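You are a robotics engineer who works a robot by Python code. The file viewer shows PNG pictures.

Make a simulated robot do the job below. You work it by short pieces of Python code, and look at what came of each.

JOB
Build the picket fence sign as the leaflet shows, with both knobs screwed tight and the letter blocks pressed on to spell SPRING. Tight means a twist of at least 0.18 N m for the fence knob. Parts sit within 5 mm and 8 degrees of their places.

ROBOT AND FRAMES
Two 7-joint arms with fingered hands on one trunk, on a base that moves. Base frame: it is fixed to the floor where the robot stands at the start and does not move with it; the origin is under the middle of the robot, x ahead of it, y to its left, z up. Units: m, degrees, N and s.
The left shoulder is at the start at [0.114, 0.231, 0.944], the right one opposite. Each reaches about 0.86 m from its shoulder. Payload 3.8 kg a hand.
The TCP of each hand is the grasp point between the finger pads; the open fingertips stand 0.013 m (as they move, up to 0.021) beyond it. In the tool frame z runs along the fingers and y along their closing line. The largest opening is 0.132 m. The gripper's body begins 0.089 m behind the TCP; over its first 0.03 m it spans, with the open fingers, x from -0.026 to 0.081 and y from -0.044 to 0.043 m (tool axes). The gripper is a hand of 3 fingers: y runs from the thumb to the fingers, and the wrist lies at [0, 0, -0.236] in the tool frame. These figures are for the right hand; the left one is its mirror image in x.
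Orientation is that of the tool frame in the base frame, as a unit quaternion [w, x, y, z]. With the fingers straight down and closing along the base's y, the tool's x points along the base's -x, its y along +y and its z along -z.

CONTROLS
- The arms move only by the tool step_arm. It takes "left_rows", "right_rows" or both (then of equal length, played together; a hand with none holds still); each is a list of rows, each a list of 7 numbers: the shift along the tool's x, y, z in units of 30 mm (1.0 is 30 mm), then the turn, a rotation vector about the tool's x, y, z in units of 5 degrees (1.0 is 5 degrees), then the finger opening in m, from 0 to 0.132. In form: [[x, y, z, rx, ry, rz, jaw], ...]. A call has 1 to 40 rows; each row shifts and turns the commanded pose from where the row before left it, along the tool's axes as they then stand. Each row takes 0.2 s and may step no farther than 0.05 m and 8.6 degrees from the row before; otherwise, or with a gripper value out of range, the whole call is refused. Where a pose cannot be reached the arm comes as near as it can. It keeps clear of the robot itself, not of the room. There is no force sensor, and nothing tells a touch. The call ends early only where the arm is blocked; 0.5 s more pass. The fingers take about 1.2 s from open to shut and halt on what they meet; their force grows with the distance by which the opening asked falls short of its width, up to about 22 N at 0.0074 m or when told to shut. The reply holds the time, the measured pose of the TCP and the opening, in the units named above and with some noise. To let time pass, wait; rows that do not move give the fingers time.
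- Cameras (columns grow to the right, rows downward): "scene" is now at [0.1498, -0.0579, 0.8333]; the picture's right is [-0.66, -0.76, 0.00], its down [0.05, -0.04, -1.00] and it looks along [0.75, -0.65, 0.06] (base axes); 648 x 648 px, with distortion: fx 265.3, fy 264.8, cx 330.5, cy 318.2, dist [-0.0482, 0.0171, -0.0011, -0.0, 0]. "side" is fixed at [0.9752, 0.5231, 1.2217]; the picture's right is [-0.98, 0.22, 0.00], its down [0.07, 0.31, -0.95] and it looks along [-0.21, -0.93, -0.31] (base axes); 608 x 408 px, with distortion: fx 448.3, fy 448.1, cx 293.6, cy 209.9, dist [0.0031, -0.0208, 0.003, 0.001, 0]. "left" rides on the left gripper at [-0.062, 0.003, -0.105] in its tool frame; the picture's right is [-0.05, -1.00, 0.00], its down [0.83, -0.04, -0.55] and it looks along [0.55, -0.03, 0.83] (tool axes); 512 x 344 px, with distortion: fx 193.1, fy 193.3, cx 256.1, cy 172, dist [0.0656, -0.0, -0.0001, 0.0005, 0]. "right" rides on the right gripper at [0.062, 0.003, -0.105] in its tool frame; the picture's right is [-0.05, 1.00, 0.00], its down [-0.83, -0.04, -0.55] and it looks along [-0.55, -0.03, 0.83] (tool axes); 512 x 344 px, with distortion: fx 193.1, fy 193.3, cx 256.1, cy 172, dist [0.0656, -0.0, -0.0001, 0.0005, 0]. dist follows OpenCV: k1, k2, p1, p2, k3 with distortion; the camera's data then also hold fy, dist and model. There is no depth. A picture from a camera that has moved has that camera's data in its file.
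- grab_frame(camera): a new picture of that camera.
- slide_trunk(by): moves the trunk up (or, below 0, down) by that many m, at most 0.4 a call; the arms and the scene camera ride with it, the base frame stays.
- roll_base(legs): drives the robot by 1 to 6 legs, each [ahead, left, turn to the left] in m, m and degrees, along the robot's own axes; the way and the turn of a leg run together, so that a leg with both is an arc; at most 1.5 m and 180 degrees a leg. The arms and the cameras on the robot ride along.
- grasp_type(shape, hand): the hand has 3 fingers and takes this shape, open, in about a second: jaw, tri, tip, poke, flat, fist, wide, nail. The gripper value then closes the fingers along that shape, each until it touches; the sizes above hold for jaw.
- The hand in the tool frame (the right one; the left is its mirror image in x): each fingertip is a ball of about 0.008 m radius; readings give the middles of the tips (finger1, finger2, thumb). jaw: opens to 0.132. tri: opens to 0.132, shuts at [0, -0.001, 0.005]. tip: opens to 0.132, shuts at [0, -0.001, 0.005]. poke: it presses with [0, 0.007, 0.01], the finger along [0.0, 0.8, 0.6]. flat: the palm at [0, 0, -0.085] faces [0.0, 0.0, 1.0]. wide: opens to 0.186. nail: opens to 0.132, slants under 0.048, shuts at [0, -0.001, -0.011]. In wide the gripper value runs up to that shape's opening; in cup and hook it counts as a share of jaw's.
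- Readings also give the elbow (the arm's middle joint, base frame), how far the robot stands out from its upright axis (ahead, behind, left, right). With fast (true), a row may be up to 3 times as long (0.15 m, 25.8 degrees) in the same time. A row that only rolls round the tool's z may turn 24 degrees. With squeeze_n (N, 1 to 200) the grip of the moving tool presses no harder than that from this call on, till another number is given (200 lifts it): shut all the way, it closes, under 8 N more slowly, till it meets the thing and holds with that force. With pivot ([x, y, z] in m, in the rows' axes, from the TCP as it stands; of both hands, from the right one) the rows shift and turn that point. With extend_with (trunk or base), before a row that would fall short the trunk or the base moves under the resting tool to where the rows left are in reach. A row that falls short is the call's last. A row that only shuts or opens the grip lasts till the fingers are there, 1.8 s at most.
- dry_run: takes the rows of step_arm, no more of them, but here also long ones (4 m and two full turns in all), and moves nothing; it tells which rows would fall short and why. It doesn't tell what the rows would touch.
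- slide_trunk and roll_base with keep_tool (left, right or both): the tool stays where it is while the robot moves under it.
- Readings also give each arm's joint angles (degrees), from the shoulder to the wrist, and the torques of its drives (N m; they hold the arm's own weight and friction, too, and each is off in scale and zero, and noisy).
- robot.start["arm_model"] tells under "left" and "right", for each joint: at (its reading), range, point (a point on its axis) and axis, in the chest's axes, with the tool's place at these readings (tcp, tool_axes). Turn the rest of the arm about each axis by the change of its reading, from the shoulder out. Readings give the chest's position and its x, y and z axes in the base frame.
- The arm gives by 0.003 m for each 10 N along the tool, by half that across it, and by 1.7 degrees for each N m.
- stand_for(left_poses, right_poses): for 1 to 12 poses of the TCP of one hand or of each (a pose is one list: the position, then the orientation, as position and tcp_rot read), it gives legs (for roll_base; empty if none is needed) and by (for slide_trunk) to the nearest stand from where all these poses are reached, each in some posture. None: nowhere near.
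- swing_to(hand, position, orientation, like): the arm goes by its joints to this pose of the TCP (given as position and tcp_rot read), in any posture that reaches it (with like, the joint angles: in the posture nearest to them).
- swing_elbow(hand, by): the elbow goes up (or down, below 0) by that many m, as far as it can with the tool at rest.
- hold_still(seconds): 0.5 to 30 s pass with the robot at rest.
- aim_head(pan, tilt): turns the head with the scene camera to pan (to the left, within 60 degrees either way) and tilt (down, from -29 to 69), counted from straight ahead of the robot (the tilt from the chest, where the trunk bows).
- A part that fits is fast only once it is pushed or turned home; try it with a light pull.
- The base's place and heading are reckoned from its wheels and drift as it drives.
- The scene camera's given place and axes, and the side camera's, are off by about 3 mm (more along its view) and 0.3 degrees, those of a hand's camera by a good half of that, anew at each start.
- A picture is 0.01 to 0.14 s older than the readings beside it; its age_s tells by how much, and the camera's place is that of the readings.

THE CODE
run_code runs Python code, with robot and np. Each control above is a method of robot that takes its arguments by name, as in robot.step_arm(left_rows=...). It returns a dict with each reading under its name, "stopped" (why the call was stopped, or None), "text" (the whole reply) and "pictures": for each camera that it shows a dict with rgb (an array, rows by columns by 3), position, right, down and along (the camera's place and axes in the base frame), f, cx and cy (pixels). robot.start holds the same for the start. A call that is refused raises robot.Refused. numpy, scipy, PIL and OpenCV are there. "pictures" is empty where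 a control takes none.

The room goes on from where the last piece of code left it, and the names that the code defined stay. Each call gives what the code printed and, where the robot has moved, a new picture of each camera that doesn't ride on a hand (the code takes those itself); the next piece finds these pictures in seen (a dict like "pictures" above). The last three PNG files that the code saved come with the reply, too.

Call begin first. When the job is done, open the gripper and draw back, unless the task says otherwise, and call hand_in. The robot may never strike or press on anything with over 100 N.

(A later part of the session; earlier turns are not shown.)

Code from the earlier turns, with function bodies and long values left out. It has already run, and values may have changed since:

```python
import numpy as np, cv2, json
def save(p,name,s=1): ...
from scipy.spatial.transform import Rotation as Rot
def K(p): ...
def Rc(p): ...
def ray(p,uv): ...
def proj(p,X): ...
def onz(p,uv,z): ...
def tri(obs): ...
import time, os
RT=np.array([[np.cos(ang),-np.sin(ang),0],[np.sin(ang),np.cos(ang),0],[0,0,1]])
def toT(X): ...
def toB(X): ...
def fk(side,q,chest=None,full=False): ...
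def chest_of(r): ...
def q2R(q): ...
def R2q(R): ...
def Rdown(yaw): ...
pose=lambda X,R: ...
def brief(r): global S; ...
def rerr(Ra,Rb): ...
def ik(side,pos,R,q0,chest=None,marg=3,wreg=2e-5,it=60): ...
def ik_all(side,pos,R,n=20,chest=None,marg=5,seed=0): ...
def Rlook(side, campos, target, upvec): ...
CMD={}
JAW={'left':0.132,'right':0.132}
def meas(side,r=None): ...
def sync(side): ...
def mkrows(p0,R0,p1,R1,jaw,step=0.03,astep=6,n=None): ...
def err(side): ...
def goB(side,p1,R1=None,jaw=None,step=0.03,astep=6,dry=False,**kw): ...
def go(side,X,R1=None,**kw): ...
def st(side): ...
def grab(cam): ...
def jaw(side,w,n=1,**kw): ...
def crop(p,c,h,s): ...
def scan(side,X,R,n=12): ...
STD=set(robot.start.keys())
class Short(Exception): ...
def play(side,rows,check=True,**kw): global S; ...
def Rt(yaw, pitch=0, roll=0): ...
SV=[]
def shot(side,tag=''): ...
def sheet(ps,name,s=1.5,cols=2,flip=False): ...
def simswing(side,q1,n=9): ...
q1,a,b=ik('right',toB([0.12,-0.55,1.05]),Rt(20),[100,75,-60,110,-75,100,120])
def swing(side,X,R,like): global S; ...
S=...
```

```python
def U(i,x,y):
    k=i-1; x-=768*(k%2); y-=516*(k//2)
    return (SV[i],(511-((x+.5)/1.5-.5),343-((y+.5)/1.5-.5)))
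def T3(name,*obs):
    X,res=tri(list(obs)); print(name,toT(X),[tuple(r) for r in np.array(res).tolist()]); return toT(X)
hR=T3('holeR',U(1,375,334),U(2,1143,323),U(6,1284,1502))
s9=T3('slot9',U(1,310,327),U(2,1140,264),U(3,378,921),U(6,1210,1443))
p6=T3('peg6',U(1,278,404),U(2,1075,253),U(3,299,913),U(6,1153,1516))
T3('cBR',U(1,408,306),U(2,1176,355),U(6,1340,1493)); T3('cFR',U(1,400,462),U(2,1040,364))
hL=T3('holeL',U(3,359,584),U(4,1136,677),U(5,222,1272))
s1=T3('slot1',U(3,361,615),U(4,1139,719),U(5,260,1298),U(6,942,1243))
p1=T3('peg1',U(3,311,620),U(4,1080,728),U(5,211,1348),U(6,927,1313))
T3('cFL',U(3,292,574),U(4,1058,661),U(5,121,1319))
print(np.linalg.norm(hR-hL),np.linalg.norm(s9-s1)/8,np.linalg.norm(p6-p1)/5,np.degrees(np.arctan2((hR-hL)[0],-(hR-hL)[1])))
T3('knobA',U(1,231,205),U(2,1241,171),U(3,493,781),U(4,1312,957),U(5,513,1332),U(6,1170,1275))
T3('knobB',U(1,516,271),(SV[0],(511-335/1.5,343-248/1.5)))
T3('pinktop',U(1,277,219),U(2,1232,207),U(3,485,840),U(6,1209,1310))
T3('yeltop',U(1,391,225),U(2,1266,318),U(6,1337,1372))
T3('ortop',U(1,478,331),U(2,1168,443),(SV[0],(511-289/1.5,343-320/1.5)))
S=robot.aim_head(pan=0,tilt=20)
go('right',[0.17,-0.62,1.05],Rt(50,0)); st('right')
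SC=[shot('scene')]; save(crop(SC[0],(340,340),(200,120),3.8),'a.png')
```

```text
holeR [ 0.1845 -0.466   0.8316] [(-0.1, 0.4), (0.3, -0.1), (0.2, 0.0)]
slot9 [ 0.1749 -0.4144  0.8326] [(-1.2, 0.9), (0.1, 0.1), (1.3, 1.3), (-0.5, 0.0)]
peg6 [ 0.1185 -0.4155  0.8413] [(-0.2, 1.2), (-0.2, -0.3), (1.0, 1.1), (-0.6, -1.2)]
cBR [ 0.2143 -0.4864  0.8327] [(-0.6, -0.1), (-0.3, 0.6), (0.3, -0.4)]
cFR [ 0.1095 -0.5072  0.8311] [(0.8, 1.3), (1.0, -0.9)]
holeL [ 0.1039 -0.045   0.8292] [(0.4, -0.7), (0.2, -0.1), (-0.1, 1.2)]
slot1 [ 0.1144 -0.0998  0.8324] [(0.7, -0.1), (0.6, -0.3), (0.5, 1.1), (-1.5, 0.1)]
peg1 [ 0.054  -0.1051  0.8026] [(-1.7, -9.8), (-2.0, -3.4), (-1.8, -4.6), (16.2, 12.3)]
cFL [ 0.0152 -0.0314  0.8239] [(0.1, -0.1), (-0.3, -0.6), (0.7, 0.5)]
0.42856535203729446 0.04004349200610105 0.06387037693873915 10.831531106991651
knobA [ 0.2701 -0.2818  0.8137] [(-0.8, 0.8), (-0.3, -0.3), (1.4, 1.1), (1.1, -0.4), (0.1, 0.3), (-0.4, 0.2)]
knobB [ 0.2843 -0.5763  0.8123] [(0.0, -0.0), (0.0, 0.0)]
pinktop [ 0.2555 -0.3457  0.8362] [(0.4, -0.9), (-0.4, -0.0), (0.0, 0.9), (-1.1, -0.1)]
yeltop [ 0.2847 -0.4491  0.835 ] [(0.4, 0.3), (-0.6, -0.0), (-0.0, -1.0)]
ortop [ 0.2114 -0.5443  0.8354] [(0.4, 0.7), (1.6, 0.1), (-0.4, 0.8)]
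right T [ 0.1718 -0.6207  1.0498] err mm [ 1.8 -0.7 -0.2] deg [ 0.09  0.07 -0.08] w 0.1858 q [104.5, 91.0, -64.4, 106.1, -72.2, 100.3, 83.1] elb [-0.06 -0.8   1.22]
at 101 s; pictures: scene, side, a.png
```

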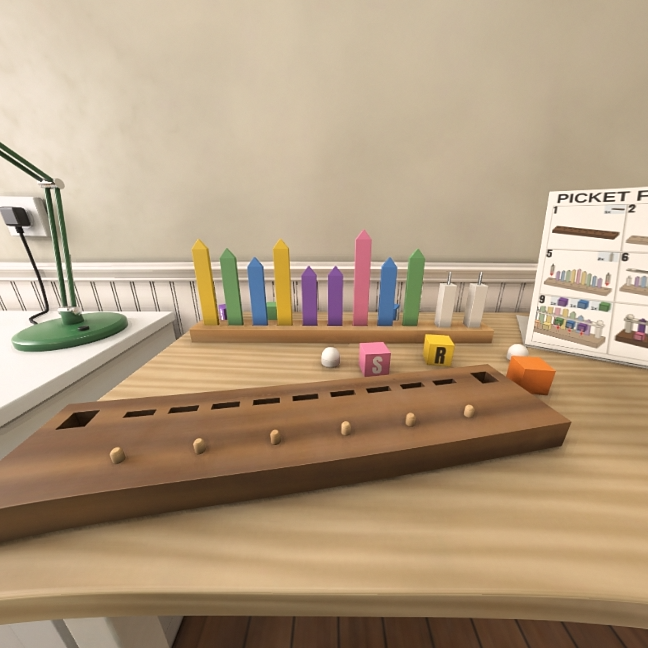

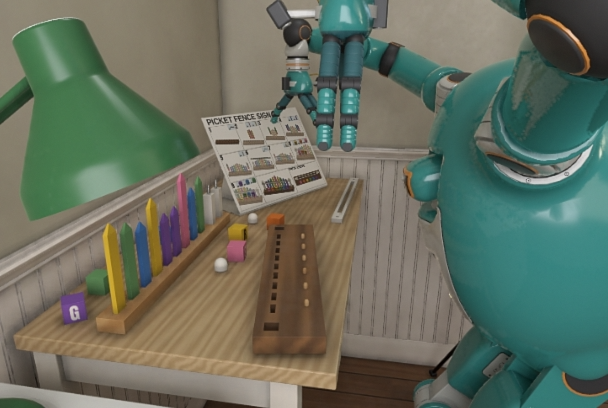

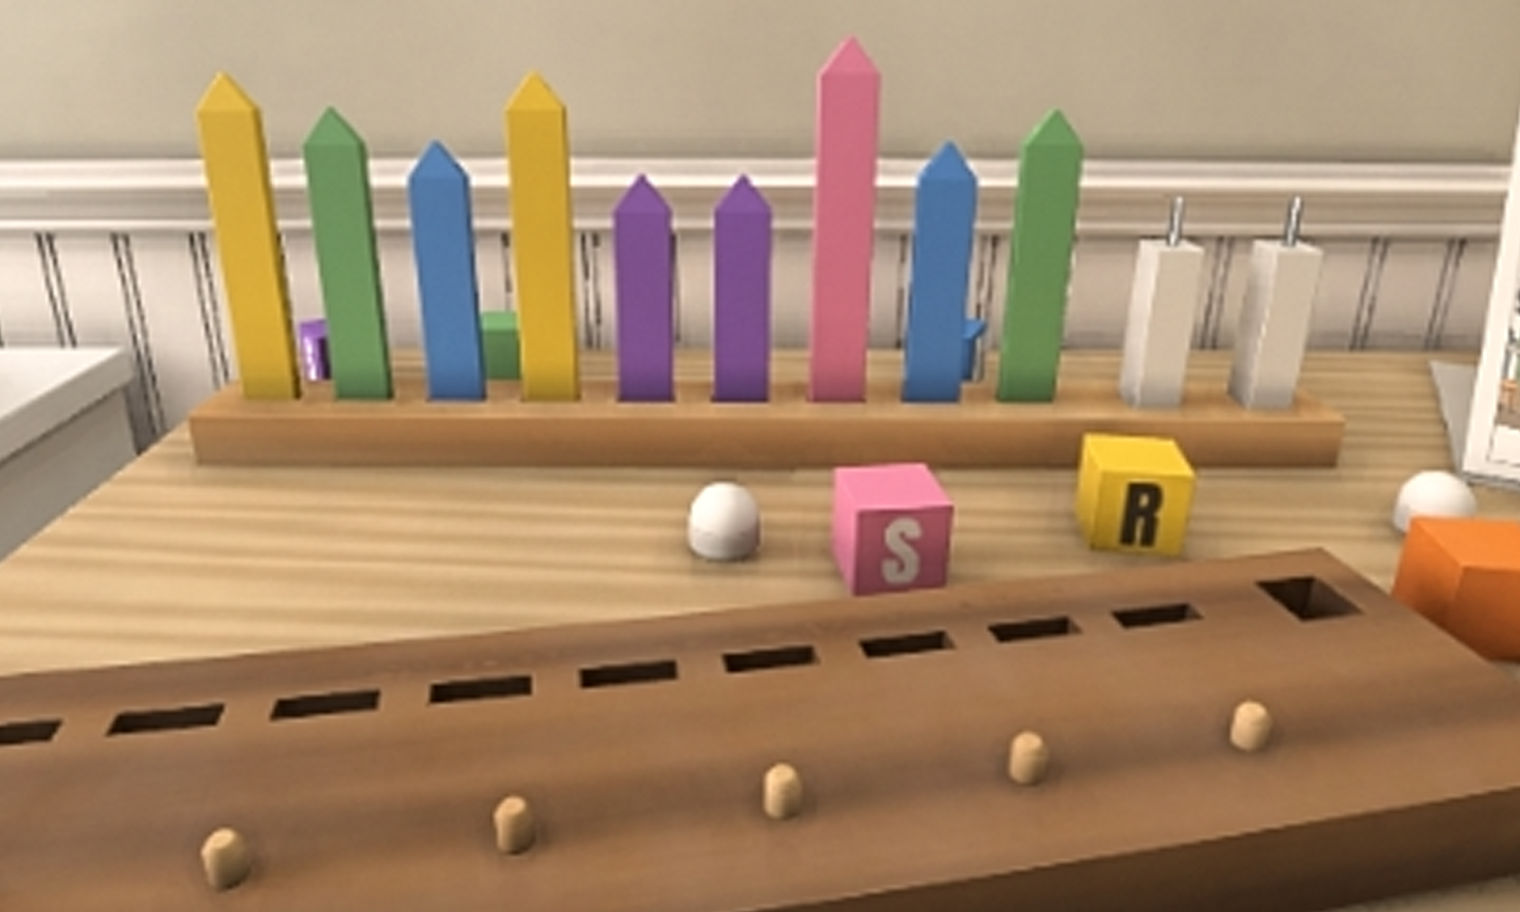

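```python
src=r'''
from scipy.spatial import ConvexHull
from scipy.ndimage import map_coordinates, gaussian_filter1d
def rz(a): a=np.radians(a); c,s=np.cos(a),np.sin(a); return np.array([[c,-s,0],[s,c,0],[0,0,1.]])
def rv2R(v):
    v=np.radians(np.array(v,float)); th=np.linalg.norm(v)
    if th<1e-12: return np.eye(3)
    k=v/th; Kx=np.array([[0,-k[2],k[1]],[k[2],0,-k[0]],[-k[1],k[0],0]]); return np.eye(3)+np.sin(th)*Kx+(1-np.cos(th))*Kx@Kx
def R2rv(R): return np.degrees(Rot.from_matrix(R).as_rotvec())
class Mdl:
    def __init__(s): s.A=[];s.B=[];s.r=[];s.ty=[];s.nm=[];s.sol=[]
    def seg(s,nm,A,B,r=0.,ty=0): s.A.append(A);s.B.append(B);s.r.append(r);s.ty.append(ty);s.nm.append(nm)
    def loop(s,nm,V):
        for i in range(len(V)): s.seg(nm,V[i],V[(i+1)%len(V)])
    def rect(s,nm,p,R,x0,x1,y0,y1,z): s.loop(nm,np.array([[x0,y0,z],[x1,y0,z],[x1,y1,z],[x0,y1,z]])@R.T+p)
    def circ(s,nm,p,R,r,z,n=12):
        a=np.arange(n)*2*np.pi/n; r=r/np.cos(np.pi/n)**.67; s.loop(nm,np.c_[r*np.cos(a),r*np.sin(a),np.full(n,z)]@R.T+p)
    def box(s,nm,p,R,x0,x1,y0,y1,z0,z1,top=True,bot=True,extra=None):
        V=np.array([[x,y,z] for z in (z0,z1) for x,y in ((x0,y0),(x1,y0),(x1,y1),(x0,y1))])@R.T+p
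        if bot: s.loop(nm,V[:4])
        if top: s.loop(nm,V[4:])
        for i in range(4): s.seg(nm,V[i],V[i+4])
        if extra is not None:
            E=R@np.array(extra)+p
            for i in range(4): s.seg(nm,V[4+i],E)
            V=np.vstack([V,E])
        s.sol.append((nm,V))
    def arr(s): return np.array(s.A),np.array(s.B),np.array(s.r)
def fproj(p,C,R,X):
    Xc=(X-C)@R; z=np.maximum(Xc[:,2],1e-4); x=Xc[:,0]/z; y=Xc[:,1]/z; k1,k2,p1,p2,k3=p['dist']; r2=x*x+y*y; f=1+k1*r2+k2*r2*r2+k3*r2**3
    return np.c_[p['f']*(x*f+2*p1*x*y+p2*(r2+2*x*x))+p['cx'],p['fy']*(y*f+p1*(r2+2*y*y)+2*p2*x*y)+p['cy']]
def robotmask(p):
    if 'mask' in p: return p['mask']
    im=cv2.GaussianBlur(p['rgb'],(0,0),0.8).astype(np.float32)+2; r,g,b=im[...,0],im[...,1],im[...,2]
    teal=((g>1.12*r)&(b>1.05*r)&(b<1.22*g)&(b>0.8*g)).astype(np.uint8)
    teal=cv2.morphologyEx(teal,cv2.MORPH_OPEN,np.ones((4,4),np.uint8))
    mx=im.max(2); mn=im.min(2); dark=((mx<95)&(mx-mn<0.27*mx+2)).astype(np.uint8)
    dark=cv2.morphologyEx(dark,cv2.MORPH_OPEN,np.ones((3,3),np.uint8))
    m=teal|(dark&cv2.dilate(teal,np.ones((31,31),np.uint8)))
    m=cv2.morphologyEx(m,cv2.MORPH_CLOSE,cv2.getStructuringElement(cv2.MORPH_ELLIPSE,(5,5)))
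    p['mask']=cv2.dilate(m,cv2.getStructuringElement(cv2.MORPH_ELLIPSE,(7,7))); return p['mask']
def toolT(p):
    # tool pose (T frame) that goes with a hand picture, from its stated camera place
    side=p['cam']; Rct,tc=HE0[side]; R=Rc(p)@Rct.T; pos=np.array(p['position'])-R@tc
    if p.get('cmd') is not None and p.get('usecmd',True):
        pc,Rcm=p['cmd']
        if np.linalg.norm(pc-pos)<0.004 and np.linalg.norm(rerr(Rcm,R))<0.01: pos=(pos+pc)/2; R=Rot.from_rotvec(rerr(Rcm,R)/2).as_matrix()@R
    return toT(pos),RT.T@R
def toolpose(p,Q):
    if 'T0' not in p: p['T0']=toolT(p)
    pos,R=p['T0']; d=Q.get(p['id'],np.zeros(6)); g=Q.get('g_'+p['cam'],np.zeros(3)); return pos+d[:3]+g,rv2R(d[3:])@R
def campose(p,Q):
    c=p['cam']; h=Q.get('he_'+c,np.zeros(6))
    if c in ('left','right'):
        pos,R=toolpose(p,Q); Rct,tc=HE0[c]; return pos+R@(tc+h[:3]),R@rv2R(h[3:])@Rct
    if 'T0' not in p: p['T0']=(toT(p['position']),RT.T@Rc(p))
    pos,R=p['T0']; d=Q.get(p['id'],np.zeros(6)); return pos+R@h[:3]+d[:3],rv2R(d[3:])@R@rv2R(h[3:])
def samples(p,Q,m,use=None,dens=4.,mask=True):
    C,R=campose(p,Q); A,B,r=m.arr(); out=[]; H,W=p['rgb'].shape[:2]
    for i in range(len(A)):
        if use and not use(m.nm[i]): continue
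        if m.ty[i]==2:
            w=A[i]-C; D=np.linalg.norm(w); w=w/D; e1=np.cross(w,[0,0,1.]); e1/=np.linalg.norm(e1); e2=np.cross(w,e1); s_=r[i]/D
            ax=B[i]-A[i]; ax=ax/np.linalg.norm(ax)
            for a in np.linspace(0,2*np.pi,28,endpoint=False):
                d=(np.cos(a)*e1+np.sin(a)*e2)*np.sqrt(1-s_*s_)-s_*w
                if d@ax>=-0.02: out.append((i,0.,d,np.cross(w,d)))
            continue
        ends=np.array([A[i],B[i]]); zc=(ends-C)@R[:,2]
        if zc.max()<0.02: continue
        L=np.linalg.norm(B[i]-A[i]); tg=(B[i]-A[i])/L
        if zc.min()>0.03: uv=fproj(p,C,R,ends); l=min(np.linalg.norm(uv[1]-uv[0]),400)
        else: l=200
        if l<2.5 and m.nm[i][-1]!='o': continue
        n=max(1,min(int(l/dens),40)); mg=min(0.5,2.0/max(l,1e-3))
        for t in (mg+(1-2*mg)*(np.arange(n)+.5)/n):
            if m.ty[i]==0: out.append((i,t,np.zeros(3),tg))
            else:
                w=A[i]+t*(B[i]-A[i])-C; w=w-tg*(w@tg); D=np.linalg.norm(w); w/=D; e=np.cross(w,tg); s_=min(r[i]/D,.9)
                for sg in (1,-1): out.append((i,t,sg*e*np.sqrt(1-s_*s_)-s_*w,tg))
    if not out: return None
    I=np.array([o[0] for o in out]); t=np.array([o[1] for o in out]); d=np.array([o[2] for o in out]); tg=np.array([o[3] for o in out])
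    X=A[I]+t[:,None]*(B[I]-A[I])+r[I,None]*d; Xc=(X-C)@R
    uv=fproj(p,C,R,X); ok=(Xc[:,2]>0.02)&(uv[:,0]>5)&(uv[:,0]<W-6)&(uv[:,1]>5)&(uv[:,1]<H-6)&(np.hypot(Xc[:,0],Xc[:,1])<1.7*Xc[:,2])
    Dv=C-X
    for nm,V in m.sol:
        eq=ConvexHull(V).equations; num=-(X@eq[:,:3].T+eq[:,3]+0.0004); den=Dv@eq[:,:3].T
        with np.errstate(all='ignore'): tt=num/den
        t0=np.where(den<0,tt,-1e9).max(1); t1=np.where(den>0,tt,1e9).min(1)
        ok&=~((np.maximum(t0,0)<np.minimum(t1,1)))
    if mask:
        mk=robotmask(p); ii=np.clip(uv.round().astype(int),0,[W-1,H-1]); ok&=mk[ii[:,1],ii[:,0]]==0
    if not ok.any(): return None
    I,t,d,X,uv,tg=I[ok],t[ok],d[ok],X[ok],uv[ok],tg[ok]
    tv=fproj(p,C,R,X+tg*1e-4)-uv; tv/=np.linalg.norm(tv,axis=1)[:,None]+1e-12
    return dict(I=I,t=t,d=d,uv=uv,n=np.c_[-tv[:,1],tv[:,0]],tv=tv)
def measure(p,s,rad=3.,thr=3.):
    if 'flt' not in p: p['flt']=p['rgb'].astype(np.float32)
    ks=np.arange(-rad-2,rad+2.01,0.25); prof=0
    for o in (-1,0,1):
        q=s['uv'][:,None,:]+ks[None,:,None]*s['n'][:,None,:]+o*s['tv'][:,None,:]
        prof=prof+cv2.remap(p['flt'],q[...,0].astype(np.float32),q[...,1].astype(np.float32),cv2.INTER_CUBIC,borderMode=cv2.BORDER_REPLICATE)/3
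    g=np.linalg.norm(gaussian_filter1d(prof,2.0,axis=1,order=1),axis=2)*4
    pk=np.zeros_like(g,bool); pk[:,1:-1]=(g[:,1:-1]>=g[:,:-2])&(g[:,1:-1]>g[:,2:]); pk&=np.abs(ks)[None]<=rad
    sc=np.where(pk,np.sqrt(g)*np.exp(-ks**2/(2*(0.7*rad)**2))[None],0); j=sc.argmax(1).clip(1,len(ks)-2); a=np.arange(len(j))
    g0,g1,g2=g[a,j-1],g[a,j],g[a,j+1]; off=ks[j]+0.25*0.5*(g0-g2)/np.minimum(g0-2*g1+g2,-1e-6)
    ok=(sc[a,j]>0)&(g1>thr)&(np.abs(off)<=rad)
    o={k:v[ok] for k,v in s.items()}; o['m']=o['uv']+off[ok,None]*o['n']; o['w']=np.clip(g1[ok]/20,0.15,1); return o
def fit(views,Q,model,free,use=None,rads=(4,2.5,1.5),verbose=True,sig=0.5,mask=True):
    # free: {key: sigma array (0 = fixed)}; priors are centred on the entry values (views: on zero)
    keys=[(k,i) for k,sg in free.items() for i,v in enumerate(np.atleast_1d(sg)) if v>0]
    sg=np.array([np.atleast_1d(free[k])[i] for k,i in keys])
    for k in free: Q[k]=np.array(Q.get(k,np.zeros(len(np.atleast_1d(free[k])))),float)
    vid={p['id'] for p in views}
    x0=np.array([0. if k in vid else Q[k][i] for k,i in keys])
    perview=getattr(model,'perview',False)
    def setx(x):
        for (k,i),v in zip(keys,x): Q[k][i]=v
    def arrs(): 
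        if perview: return [model(Q,p).arr() for p in views]
        return [model(Q).arr()]*len(views)
    def res1(p,s,ar):
        A,B,r=ar; I=s['I']; X=A[I]+s['t'][:,None]*(B[I]-A[I])+r[I,None]*s['d']; C,R=campose(p,Q)
        return ((fproj(p,C,R,X)-s['m'])*s['n']).sum(1)
    for rad in rads:
        Ms=[]
        m=None
        for p in views:
            m=model(Q,p) if perview else (m or model(Q))
            s=samples(p,Q,m,use,mask=mask); Ms.append(measure(p,s,rad*p.get('rs',1)) if s else None)
        act=[j for j,s in enumerate(Ms) if s is not None and len(s['I'])]
        if not act: print('no edges'); return None
        w0=np.concatenate([Ms[j]['w'] for j in act]); ends=np.cumsum([0]+[len(Ms[j]['I']) for j in act])
        for it in range(3):
            x=np.array([Q[k][i] for k,i in keys]); ar=arrs(); e=np.concatenate([res1(views[j],Ms[j],ar[j]) for j in act]); J=np.zeros((len(e),len(x)))
            for c,(k,i) in enumerate(keys):
                h=min(sg[c],1.)*1e-3; Q[k][i]+=h
                if k in vid:
                    for a,j in enumerate(act):
                        if views[j]['id']==k: J[ends[a]:ends[a+1],c]=(res1(views[j],Ms[j],model(Q,views[j]).arr() if perview else ar[j])-e[ends[a]:ends[a+1]])/h
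                else:
                    ar2=arrs(); J[:,c]=(np.concatenate([res1(views[j],Ms[j],ar2[j]) for j in act])-e)/h
                Q[k][i]-=h
            J*=sg; dz=np.zeros(len(x))
            for _ in range(6):
                w=w0/(1+((e+J@dz)/(0.3*rad))**2)/sig**2
                Hh=J.T@(J*w[:,None])+np.eye(len(x)); dz=-np.linalg.solve(Hh,J.T@(w*e)+(x-x0)/sg)
            setx(x+dz*sg)
            if np.abs(J@dz).max()<0.3: break
    ar=arrs(); es=[res1(views[j],Ms[j],ar[j]) for j in act]
    sd=np.sqrt(np.diag(np.linalg.inv(Hh)))*sg; SD={k:np.zeros(len(Q[k])) for k in free}
    for (k,i),v in zip(keys,sd): SD[k][i]=v
    if verbose: print('fit n',[len(e) for e in es],'mad',[round(float(np.median(np.abs(e))),2) for e in es])
    return SD
def overlay(p,Q,model,c=None,h=None,s=2.,use=None,flip=None,col=(0,255,255)):
    H,W=p['rgb'].shape[:2]
    if c is None: c=(W/2,H/2); h=(W/2,H/2)
    elif len(c)==3: c=fproj(p,*campose(p,Q),np.array([c],float))[0]
    im=crop(p,c,h,s).copy()
    if model is not None:
        m=model(Q,p) if getattr(model,'perview',False) else model(Q); sm=samples(p,Q,m,use,dens=6./s)
        if sm:
            for u in (sm['uv']-np.array(c)+np.array(h))*s+(s-1)/2: cv2.circle(im,(int(round(u[0]*16)),int(round(u[1]*16))),10,col,-1,cv2.LINE_AA,4)
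    if flip is None: flip=p['cam'] in ('left','right')
    return im[::-1,::-1].copy() if flip else im
def tile(ims,name,cols=2):
    ims=list(ims); h=max(i.shape[0] for i in ims); w=max(i.shape[1] for i in ims)
    ims=[np.pad(i,((0,h-i.shape[0]),(0,w-i.shape[1]),(0,0))) for i in ims]
    while len(ims)%cols: ims.append(np.zeros_like(ims[0]))
    save(np.vstack([np.hstack(ims[i:i+cols]) for i in range(0,len(ims),cols)]),name)
'''
open('fitlib.py','w').write(src); exec(src)
HE0={}
def he_avg(side,ps):
    Rs=[p['meas'][1].T@Rc(p) for p in ps]; ts=[p['meas'][1].T@(p['position']-p['meas'][0]) for p in ps]
    return Rot.from_matrix(Rs).mean().as_matrix(),np.mean(ts,0)
def he_nom(sx):
    R=np.array([[-0.0524,0.9986*sx,0],[-0.8305*sx,-0.0436,-0.5553],[-0.5545*sx,-0.0291,0.8317]]).T
    u,s_,vt=np.linalg.svd(R); return u@vt,np.array([0.062*sx,0.003,-0.105])
HE0['right']=he_nom(1); HE0['left']=he_nom(-1)
print(he_avg('right',SV),HE0['right'],np.linalg.det(HE0['left'][0]))
NID=[0]
def tagid(p): NID[0]+=1; p['id']='v%d'%NID[0]; return p
for p in SV+SC: tagid(p)
_shot=shot
def shot(side,tag=''): return tagid(_shot(side,tag))
Q={}
# tips in the scene picture
for x,y in [(222,70),(331,106),(436,140),(533,70),(642,173),(743,173),(853,36),(950,140),(1058,108),(1179,197),(1297,197),(1175,243),(193,418),(1342,422),(197,463),(270,400),(840,402),(1160,405),(1270,406)]:
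    uv=(140+(x+.5)/3.8-.5,220+(y+.5)/3.8-.5); o,d=ray(SC[0],uv); o=toT(o); d=RT.T@d; print((x,y),(o+d*(0.375-o[0])/d[0]).round(4))
T3('green9 tip... post stud',U(1,475,78),(SC[0],(140+1179/3.8,220+197/3.8)))
T3('blue3 tip',U(5,505,1087),U(6,1152,1057),(SC[0],(140+436/3.8,220+140/3.8)))
T3('purple5 tip',U(6,1225,1106),(SC[0],(140+642/3.8,220+173/3.8)))
T3('rack FR top',U(1,519,205),(SV[0],(511-331/1.5,343-194/1.5)),(SC[0],(140+1342/3.8,220+422/3.8)))
T3('rack FL top',U(5,386,1168),U(6,1086,1145),(SC[0],(140+193/3.8,220+418/3.8)))
```

```text
(array([[-0.0519, -0.8303, -0.5548],
       [ 0.9987, -0.0424, -0.0298],
       [ 0.0012, -0.5556,  0.8314]]), array([ 0.0615,  0.0038, -0.1054])) (array([[-0.0524, -0.8305, -0.5545],
       [ 0.9986, -0.0436, -0.0291],
       [-0.    , -0.5553,  0.8317]]), array([ 0.062,  0.003, -0.105])) 0.9999999999999999
(222, 70) [ 0.375  -0.0541  0.9833]
(331, 106) [ 0.375  -0.102   0.9672]
(436, 140) [ 0.375  -0.1486  0.9519]
(533, 70) [ 0.375  -0.1949  0.9824]
(642, 173) [ 0.375  -0.2421  0.9369]
(743, 173) [ 0.375  -0.2881  0.937 ]
(853, 36) [ 0.375  -0.3357  0.9967]
(950, 140) [ 0.375  -0.3811  0.9522]
(1058, 108) [ 0.375  -0.4283  0.9666]
(1179, 197) [ 0.375  -0.4884  0.9273]
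(1297, 197) [ 0.375  -0.5433  0.9278]
(1175, 243) [ 0.375  -0.4898  0.9058]
(193, 418) [ 0.375  -0.01    0.8137]
(1342, 422) [ 0.375  -0.5878  0.8156]
(197, 463) [ 0.375  -0.0073  0.7885]
(270, 400) [ 0.375  -0.0517  0.8239]
(840, 402) [ 0.375  -0.3365  0.8251]
(1160, 405) [ 0.375  -0.4947  0.8244]
(1270, 406) [ 0.375  -0.5498  0.8241]
green9 tip... post stud [ 0.3682 -0.4858  0.9282] [(-0.2, -0.4), (-0.2, -0.2)]
blue3 tip [ 0.3609 -0.1535  0.9517] [(-0.8, 0.2), (0.6, 1.0), (0.1, 0.8)]
purple5 tip [ 0.3657 -0.2437  0.9375] [(0.0, 0.2), (0.1, 0.1)]
rack FR top [ 0.3463 -0.5695  0.8248] [(-2.1, -3.2), (2.5, 3.4), (-0.6, 1.1)]
rack FL top [ 0.344  -0.0297  0.8243] [(-0.0, -1.3), (0.4, 2.1), (0.5, 0.9)]
at 101 s; pictures: none, as the robot has not moved
```

```python
Q={}
Q['base']=np.array([0.1445,-0.2565,0.8315,10.85,0,0])   # centre slot on top face: u,v,z,yaw,tilts
Q['bd']=np.array([0.026,-0.080,0.2375,0.030, 0.040,0.0135,0.0045, 0.215,0.0105, -0.056,0.060,0.003,0.010]) # back,front,halfL,H, pitch,slot hw,ht, postdist,post half, peg a,pitch,r,h
Q['rack']=np.array([0.366,-0.300,0.8245,0.0]); Q['rd']=np.array([0.022,0.269,0.023])
Q['pd']=np.array([0.0125,0.004,0.016,0.015]) # picket half width, half thickness, tip length, height step
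PK=['yel1','grn2','blu3','yel4','pur5','pur6','pnk7','blu8','grn9']
PH={'pnk':0.9967,'yel':0.982,'grn':0.967,'blu':0.952,'pur':0.937}
PLEN={k:v-0.806 for k,v in PH.items()}
for i,k in enumerate(PK): Q[k]=np.array([0.366,-0.060-0.0457*i,PH[k[:3]],0,0,0]) # tip position, rotation vector (deg)
Q['postA']=np.array([0.366,-0.4855,0.906,0,0,0]); Q['postB']=np.array([0.366,-0.539,0.906,0,0,0]); Q['qd']=np.array([0.010,0.003,0.022]) # top face centre
Q['S']=np.array([0.2555,-0.3457,0.8355,0,0,10.]); Q['R']=np.array([0.2847,-0.4491,0.835,0,0,-7.]); Q['P']=np.array([0.2114,-0.5443,0.8354,0,0,-3.]); Q['cd']=np.array([0.017,0.034])
Q['knobA']=np.array([0.2701,-0.2818,0.814,0,0,0]); Q['knobB']=np.array([0.2843,-0.5763,0.814,0,0,0]); Q['kd']=np.array([0.0125,0.013])
def PR(q): return np.array(q[:3]),rv2R(q[3:6])
def basePR(Q): b=Q['base']; return b[:3],rv2R([b[4],b[5],0])@rz(b[3])
def m_base(m,Q):
    p,R=basePR(Q); d=Q['bd']
    m.box('base',p,R,d[1],d[0],-d[2],d[2],-d[3],0,bot=False)
    for i in range(-4,5): m.rect('slot',p,R,-d[6],d[6],i*d[4]-d[5],i*d[4]+d[5],0)
    for s in (-1,1): m.rect('hole',p,R,-d[8],d[8],s*d[7]-d[8],s*d[7]+d[8],0)
    for i in range(6):
        c=p+R@[d[9],(2.5-i)*d[10],0]; m.seg('pego',c+R[:,2]*0.002,c+R[:,2]*(d[12]-0.002),d[11],1)
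def m_picket(m,nm,p,R,Q,bot=True):
    d=Q['pd']; m.box(nm,p,R,-d[1],d[1],-d[0],d[0],-PLEN[nm[:3]]-Q.get('pl',[0])[0],-d[2],top=False,bot=bot,extra=[0,0,0])
POSTL=0.10
def m_post(m,nm,p,R,Q):
    d=Q['qd']; m.box(nm,p,R,-d[0],d[0],-d[0],d[0],-POSTL-Q.get('ql',[0])[0],0); m.seg(nm,p+R[:,2]*0.002,p+R[:,2]*(d[2]-0.001),d[1],1)
def m_block(m,nm,p,R,Q): d=Q['cd']; m.box(nm,p,R,-d[0],d[0],-d[0],d[0],-d[1],0)
def m_knob(m,nm,p,R,Q):
    d=Q['kd']; m.seg(nm,p,p+R[:,2],d[0],2); m.seg(nm,p-R[:,2]*d[1],p,d[0],1)
def m_obj(m,k,p,R,Q):
    if k in PK: m_picket(m,k,p,R,Q)
    elif k[:4]=='post': m_post(m,k,p,R,Q)
    elif k[:4]=='knob': m_knob(m,k,p,R,Q)
    elif k=='rail': m_rail(m,k,p,R,Q)
    else: m_block(m,k,p,R,Q)
OBJ=PK+['postA','postB','S','R','P','knobA','knobB']
def scene(Q,skip=()):
    m=Mdl(); m_base(m,Q); r=Q['rack']; d=Q['rd']; m.box('rack',r[:3],rz(r[3]),-d[0],d[0],-d[1],d[1],-d[2],0,bot=False)
    for k in OBJ:
        if k not in skip: m_obj(m,k,*PR(Q[k]),Q)
    return m
V6=np.array([.0005]*3+[.08]*3); V6s=np.array([.001]*3+[.2]*3)
def vfree(views,k=1.): return {p['id']:(V6 if p['cam'] in ('left','right') else V6s)*k for p in views}
def showQ(keys,SD=None):
    for k in keys: print(k,np.round(Q[k],4),'' if SD is None or k not in SD else np.round(SD[k],4))
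t0=time.time()
views=SV+SC
fr={'base':[.003,.003,.003,1,0,0],'bd':[.003]*4+[.0005,.001,.001,.002,.001,.002,.002,.001,0],'he_right':[.002]*3+[.2]*3,'he_scene':[.003]*3+[.3]*3,'rack':[.005,.005,.003,1],'rd':[.003,.005,0],**vfree(views)}
SD=fit(views,Q,scene,fr,use=lambda n:n in('base','slot','hole','pego','rack'),rads=(4,3,2))
showQ(['base','bd','he_right','he_scene','rack','rd'],SD); print(time.time()-t0)
tile([overlay(SV[i],Q,scene,s=1.5) for i in (1,3,5,6)],'a.png')
save(overlay(SC[0],Q,scene,(340,370),(250,150),3),'b.png')
```

```text
fit n [131, 193, 230, 242, 189, 244, 253, 373] mad [0.11, 0.13, 0.15, 0.15, 0.12, 0.1, 0.12, 0.11]
base [ 0.1448 -0.2571  0.8333 10.9013  0.      0.    ] [0.0004 0.0004 0.0013 0.089  0.     0.    ]
bd [ 0.027  -0.0831  0.2398  0.03    0.04    0.0132  0.0041  0.2129  0.0112 -0.0557  0.0597  0.0033  0.01  ] [0.0001 0.0002 0.0004 0.003  0.0001 0.0001 0.     0.0004 0.0001 0.0001 0.0001 0.0001 0.    ]
he_right [-0.0002  0.0004 -0.0007  0.037  -0.0591  0.2001] [0.0004 0.0004 0.0012 0.0592 0.0469 0.0907]
he_scene [-0.0014  0.0022  0.0015  0.0942  0.1673 -0.0015] [0.0011 0.0014 0.0011 0.1718 0.1779 0.1682]
rack [ 0.3661 -0.3     0.8266  0.5048] [0.0007 0.0006 0.0013 0.0971]
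rd [0.0206 0.2725 0.023 ] [0.0001 0.0006 0.    ]
1.4790780544281006
at 101 s; pictures: a.png, b.png
```

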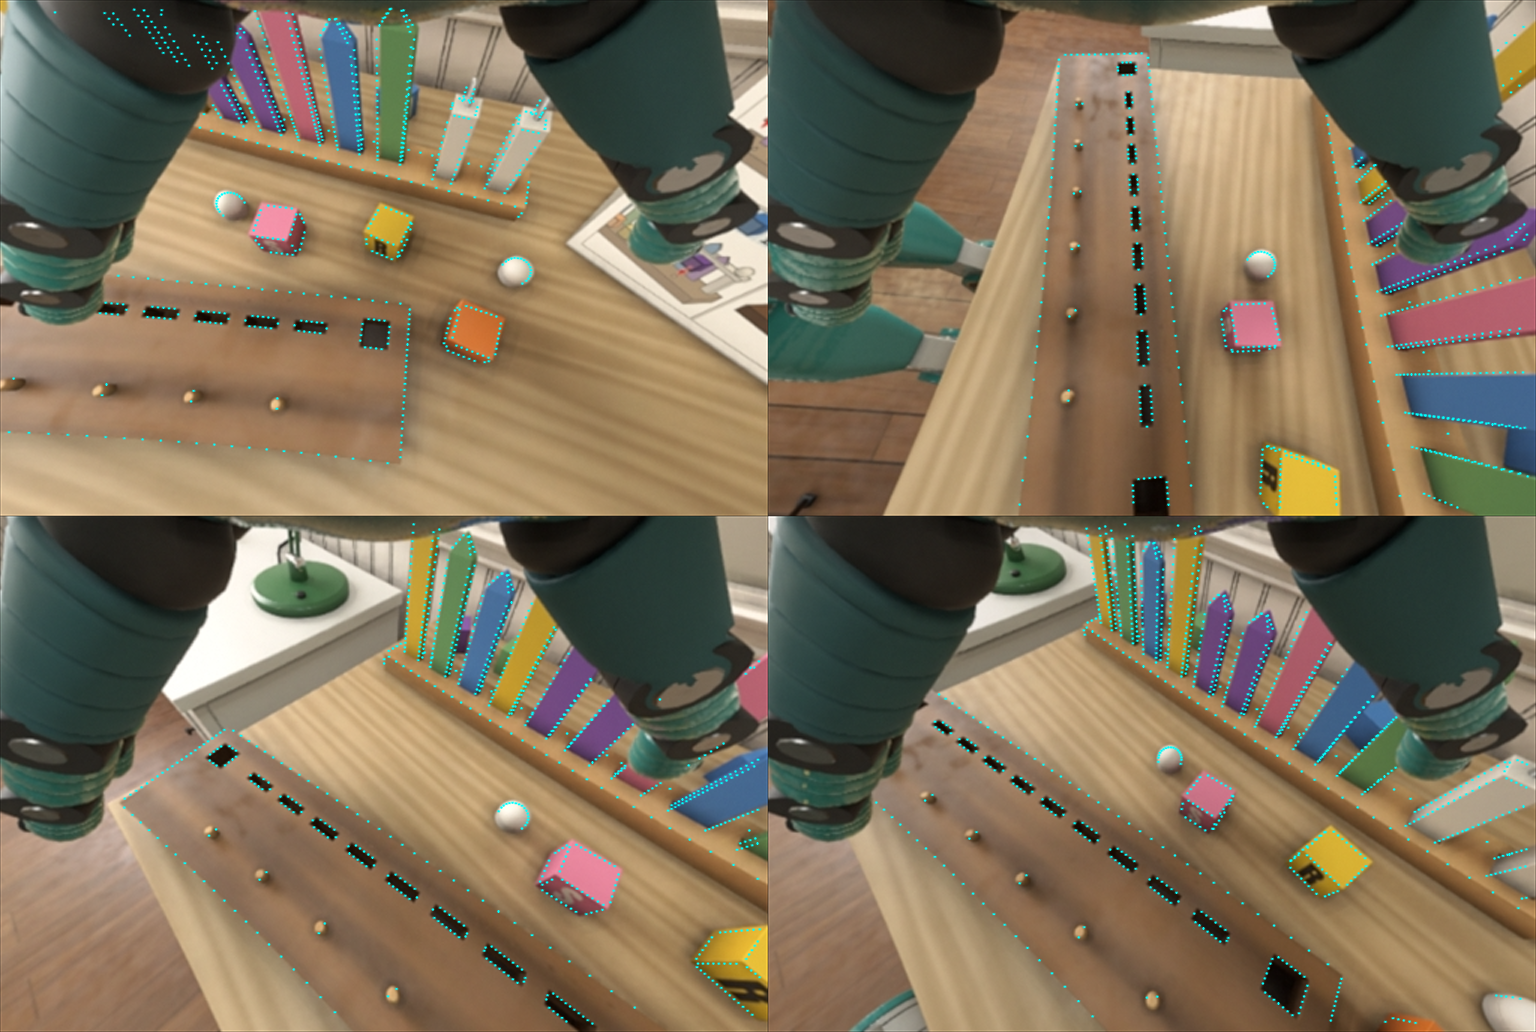

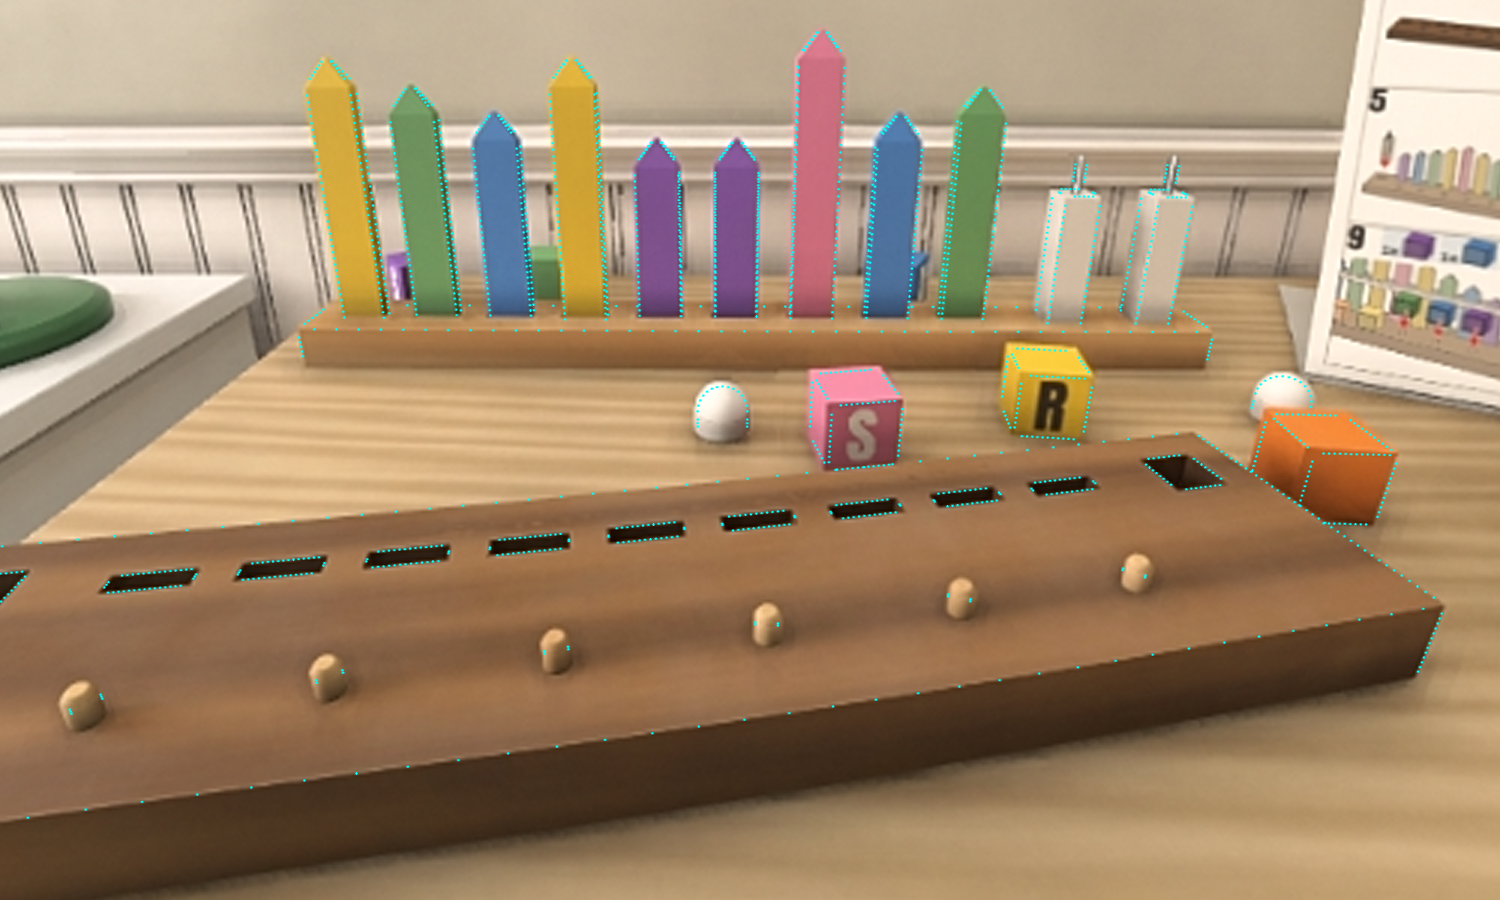

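```python
SL=[]
S=robot.grasp_type(shape='wide',hand='left'); JAW['left']=0.186
for X,R in [([0.12,-0.08,1.05],Rt(40,0)),([0.12,-0.10,0.96],Rt(100,-10)),([0.16,-0.26,0.97],Rt(100,0)),([0.14,-0.2,0.98],Rt(100,0,20)),([0.14,-0.2,0.98],Rt(40,-15,0)),([0.16,-0.2,0.97],Rt(-40,0)),([0.15,-0.2,0.96],Rt(-80,0)),([0.20,-0.17,1.04],Rt(-120,0)),([0.34,-0.15,1.05],Rt(-150,-10))]:
    try:
        go('left',X,R); S=robot.hold_still(seconds=0.5); st('left'); SL.append(shot('left'))
    except Short as e: print(X,e); 
tile([overlay(p,Q,scene,s=1) for p in SL],'a.png',3)
save(overlay(SL[-1],Q,None,s=2.5),'b.png')
```

```text
left T [ 0.1211 -0.0813  1.049 ] err mm [ 1.1 -1.3 -1. ] deg [ 0.2   0.12 -0.24] w 0.1856 q [125.1, 80.0, -80.8, 118.6, -65.2, 92.0, 14.8] elb [-0.03  0.18  1.26]
left T [ 0.1203 -0.1     0.9592] err mm [ 0.3  0.  -0.8] deg [-0.23  0.08 -0.13] w 0.1856 q [123.6, 68.1, -93.4, 120.7, -75.1, 86.3, 84.1] elb [0.02 0.13 1.25]
left T [ 0.1573 -0.2587  0.9679] err mm [-2.7  1.3 -2.1] deg [ 0.21  0.15 -0.08] w 0.1856 q [122.9, 46.3, -87.6, 102.8, -73.0, 80.4, 89.4] elb [0.08 0.03 1.25]
left T [ 0.139  -0.1998  0.9793] err mm [-1.   0.2 -0.7] deg [-0.28  0.25 -0.16] w 0.1859 q [130.8, 57.6, -93.1, 128.2, -91.0, 77.1, 107.2] elb [0.04 0.07 1.28]
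left T [ 0.1394 -0.1999  0.9797] err mm [-0.6  0.1 -0.3] deg [-0.12  0.06  0.02] w 0.1859 q [131.0, 52.7, -92.0, 119.0, -81.2, 84.1, 40.5] elb [0.06 0.05 1.27]
left T [ 0.1577 -0.1993  0.9708] err mm [-2.3  0.7  0.8] deg [ 0.03  0.23 -0.03] w 0.1859 q [118.6, 56.1, -83.5, 108.6, -75.0, 83.7, -54.0] elb [0.06 0.08 1.23]
left T [ 0.1491 -0.1998  0.9587] err mm [-0.9  0.2 -1.3] deg [0.16 0.05 0.15] w 0.1859 q [116.4, 56.4, -81.2, 111.6, -77.0, 84.5, -91.1] elb [0.06 0.08 1.22]
left T [ 0.1988 -0.1707  1.04  ] err mm [-1.2 -0.7  0. ] deg [-0.07  0.25  0.19] w 0.1859 q [118.6, 57.9, -74.3, 97.5, -72.3, 95.7, -143.7] elb [0.05 0.09 1.24]
[0.34, -0.15, 1.05] left hand would fall short: row 4, 5, 6 (row 4: joint 6, 7 at its end (1 is at the shoulder); short by 0.024 m and 5.0 degrees; another posture of the arm reaches the last pose; with extend_with the robot looks for a place from which the rows are in reach)
left fingertips at the last pose, as now bent (base frame): [[1.059, -0.353, 1.063], [1.082, -0.35, 1.058], [1.045, -0.149, 1.065]]
at 122 s; pictures: scene, side, a.png, b.png
```

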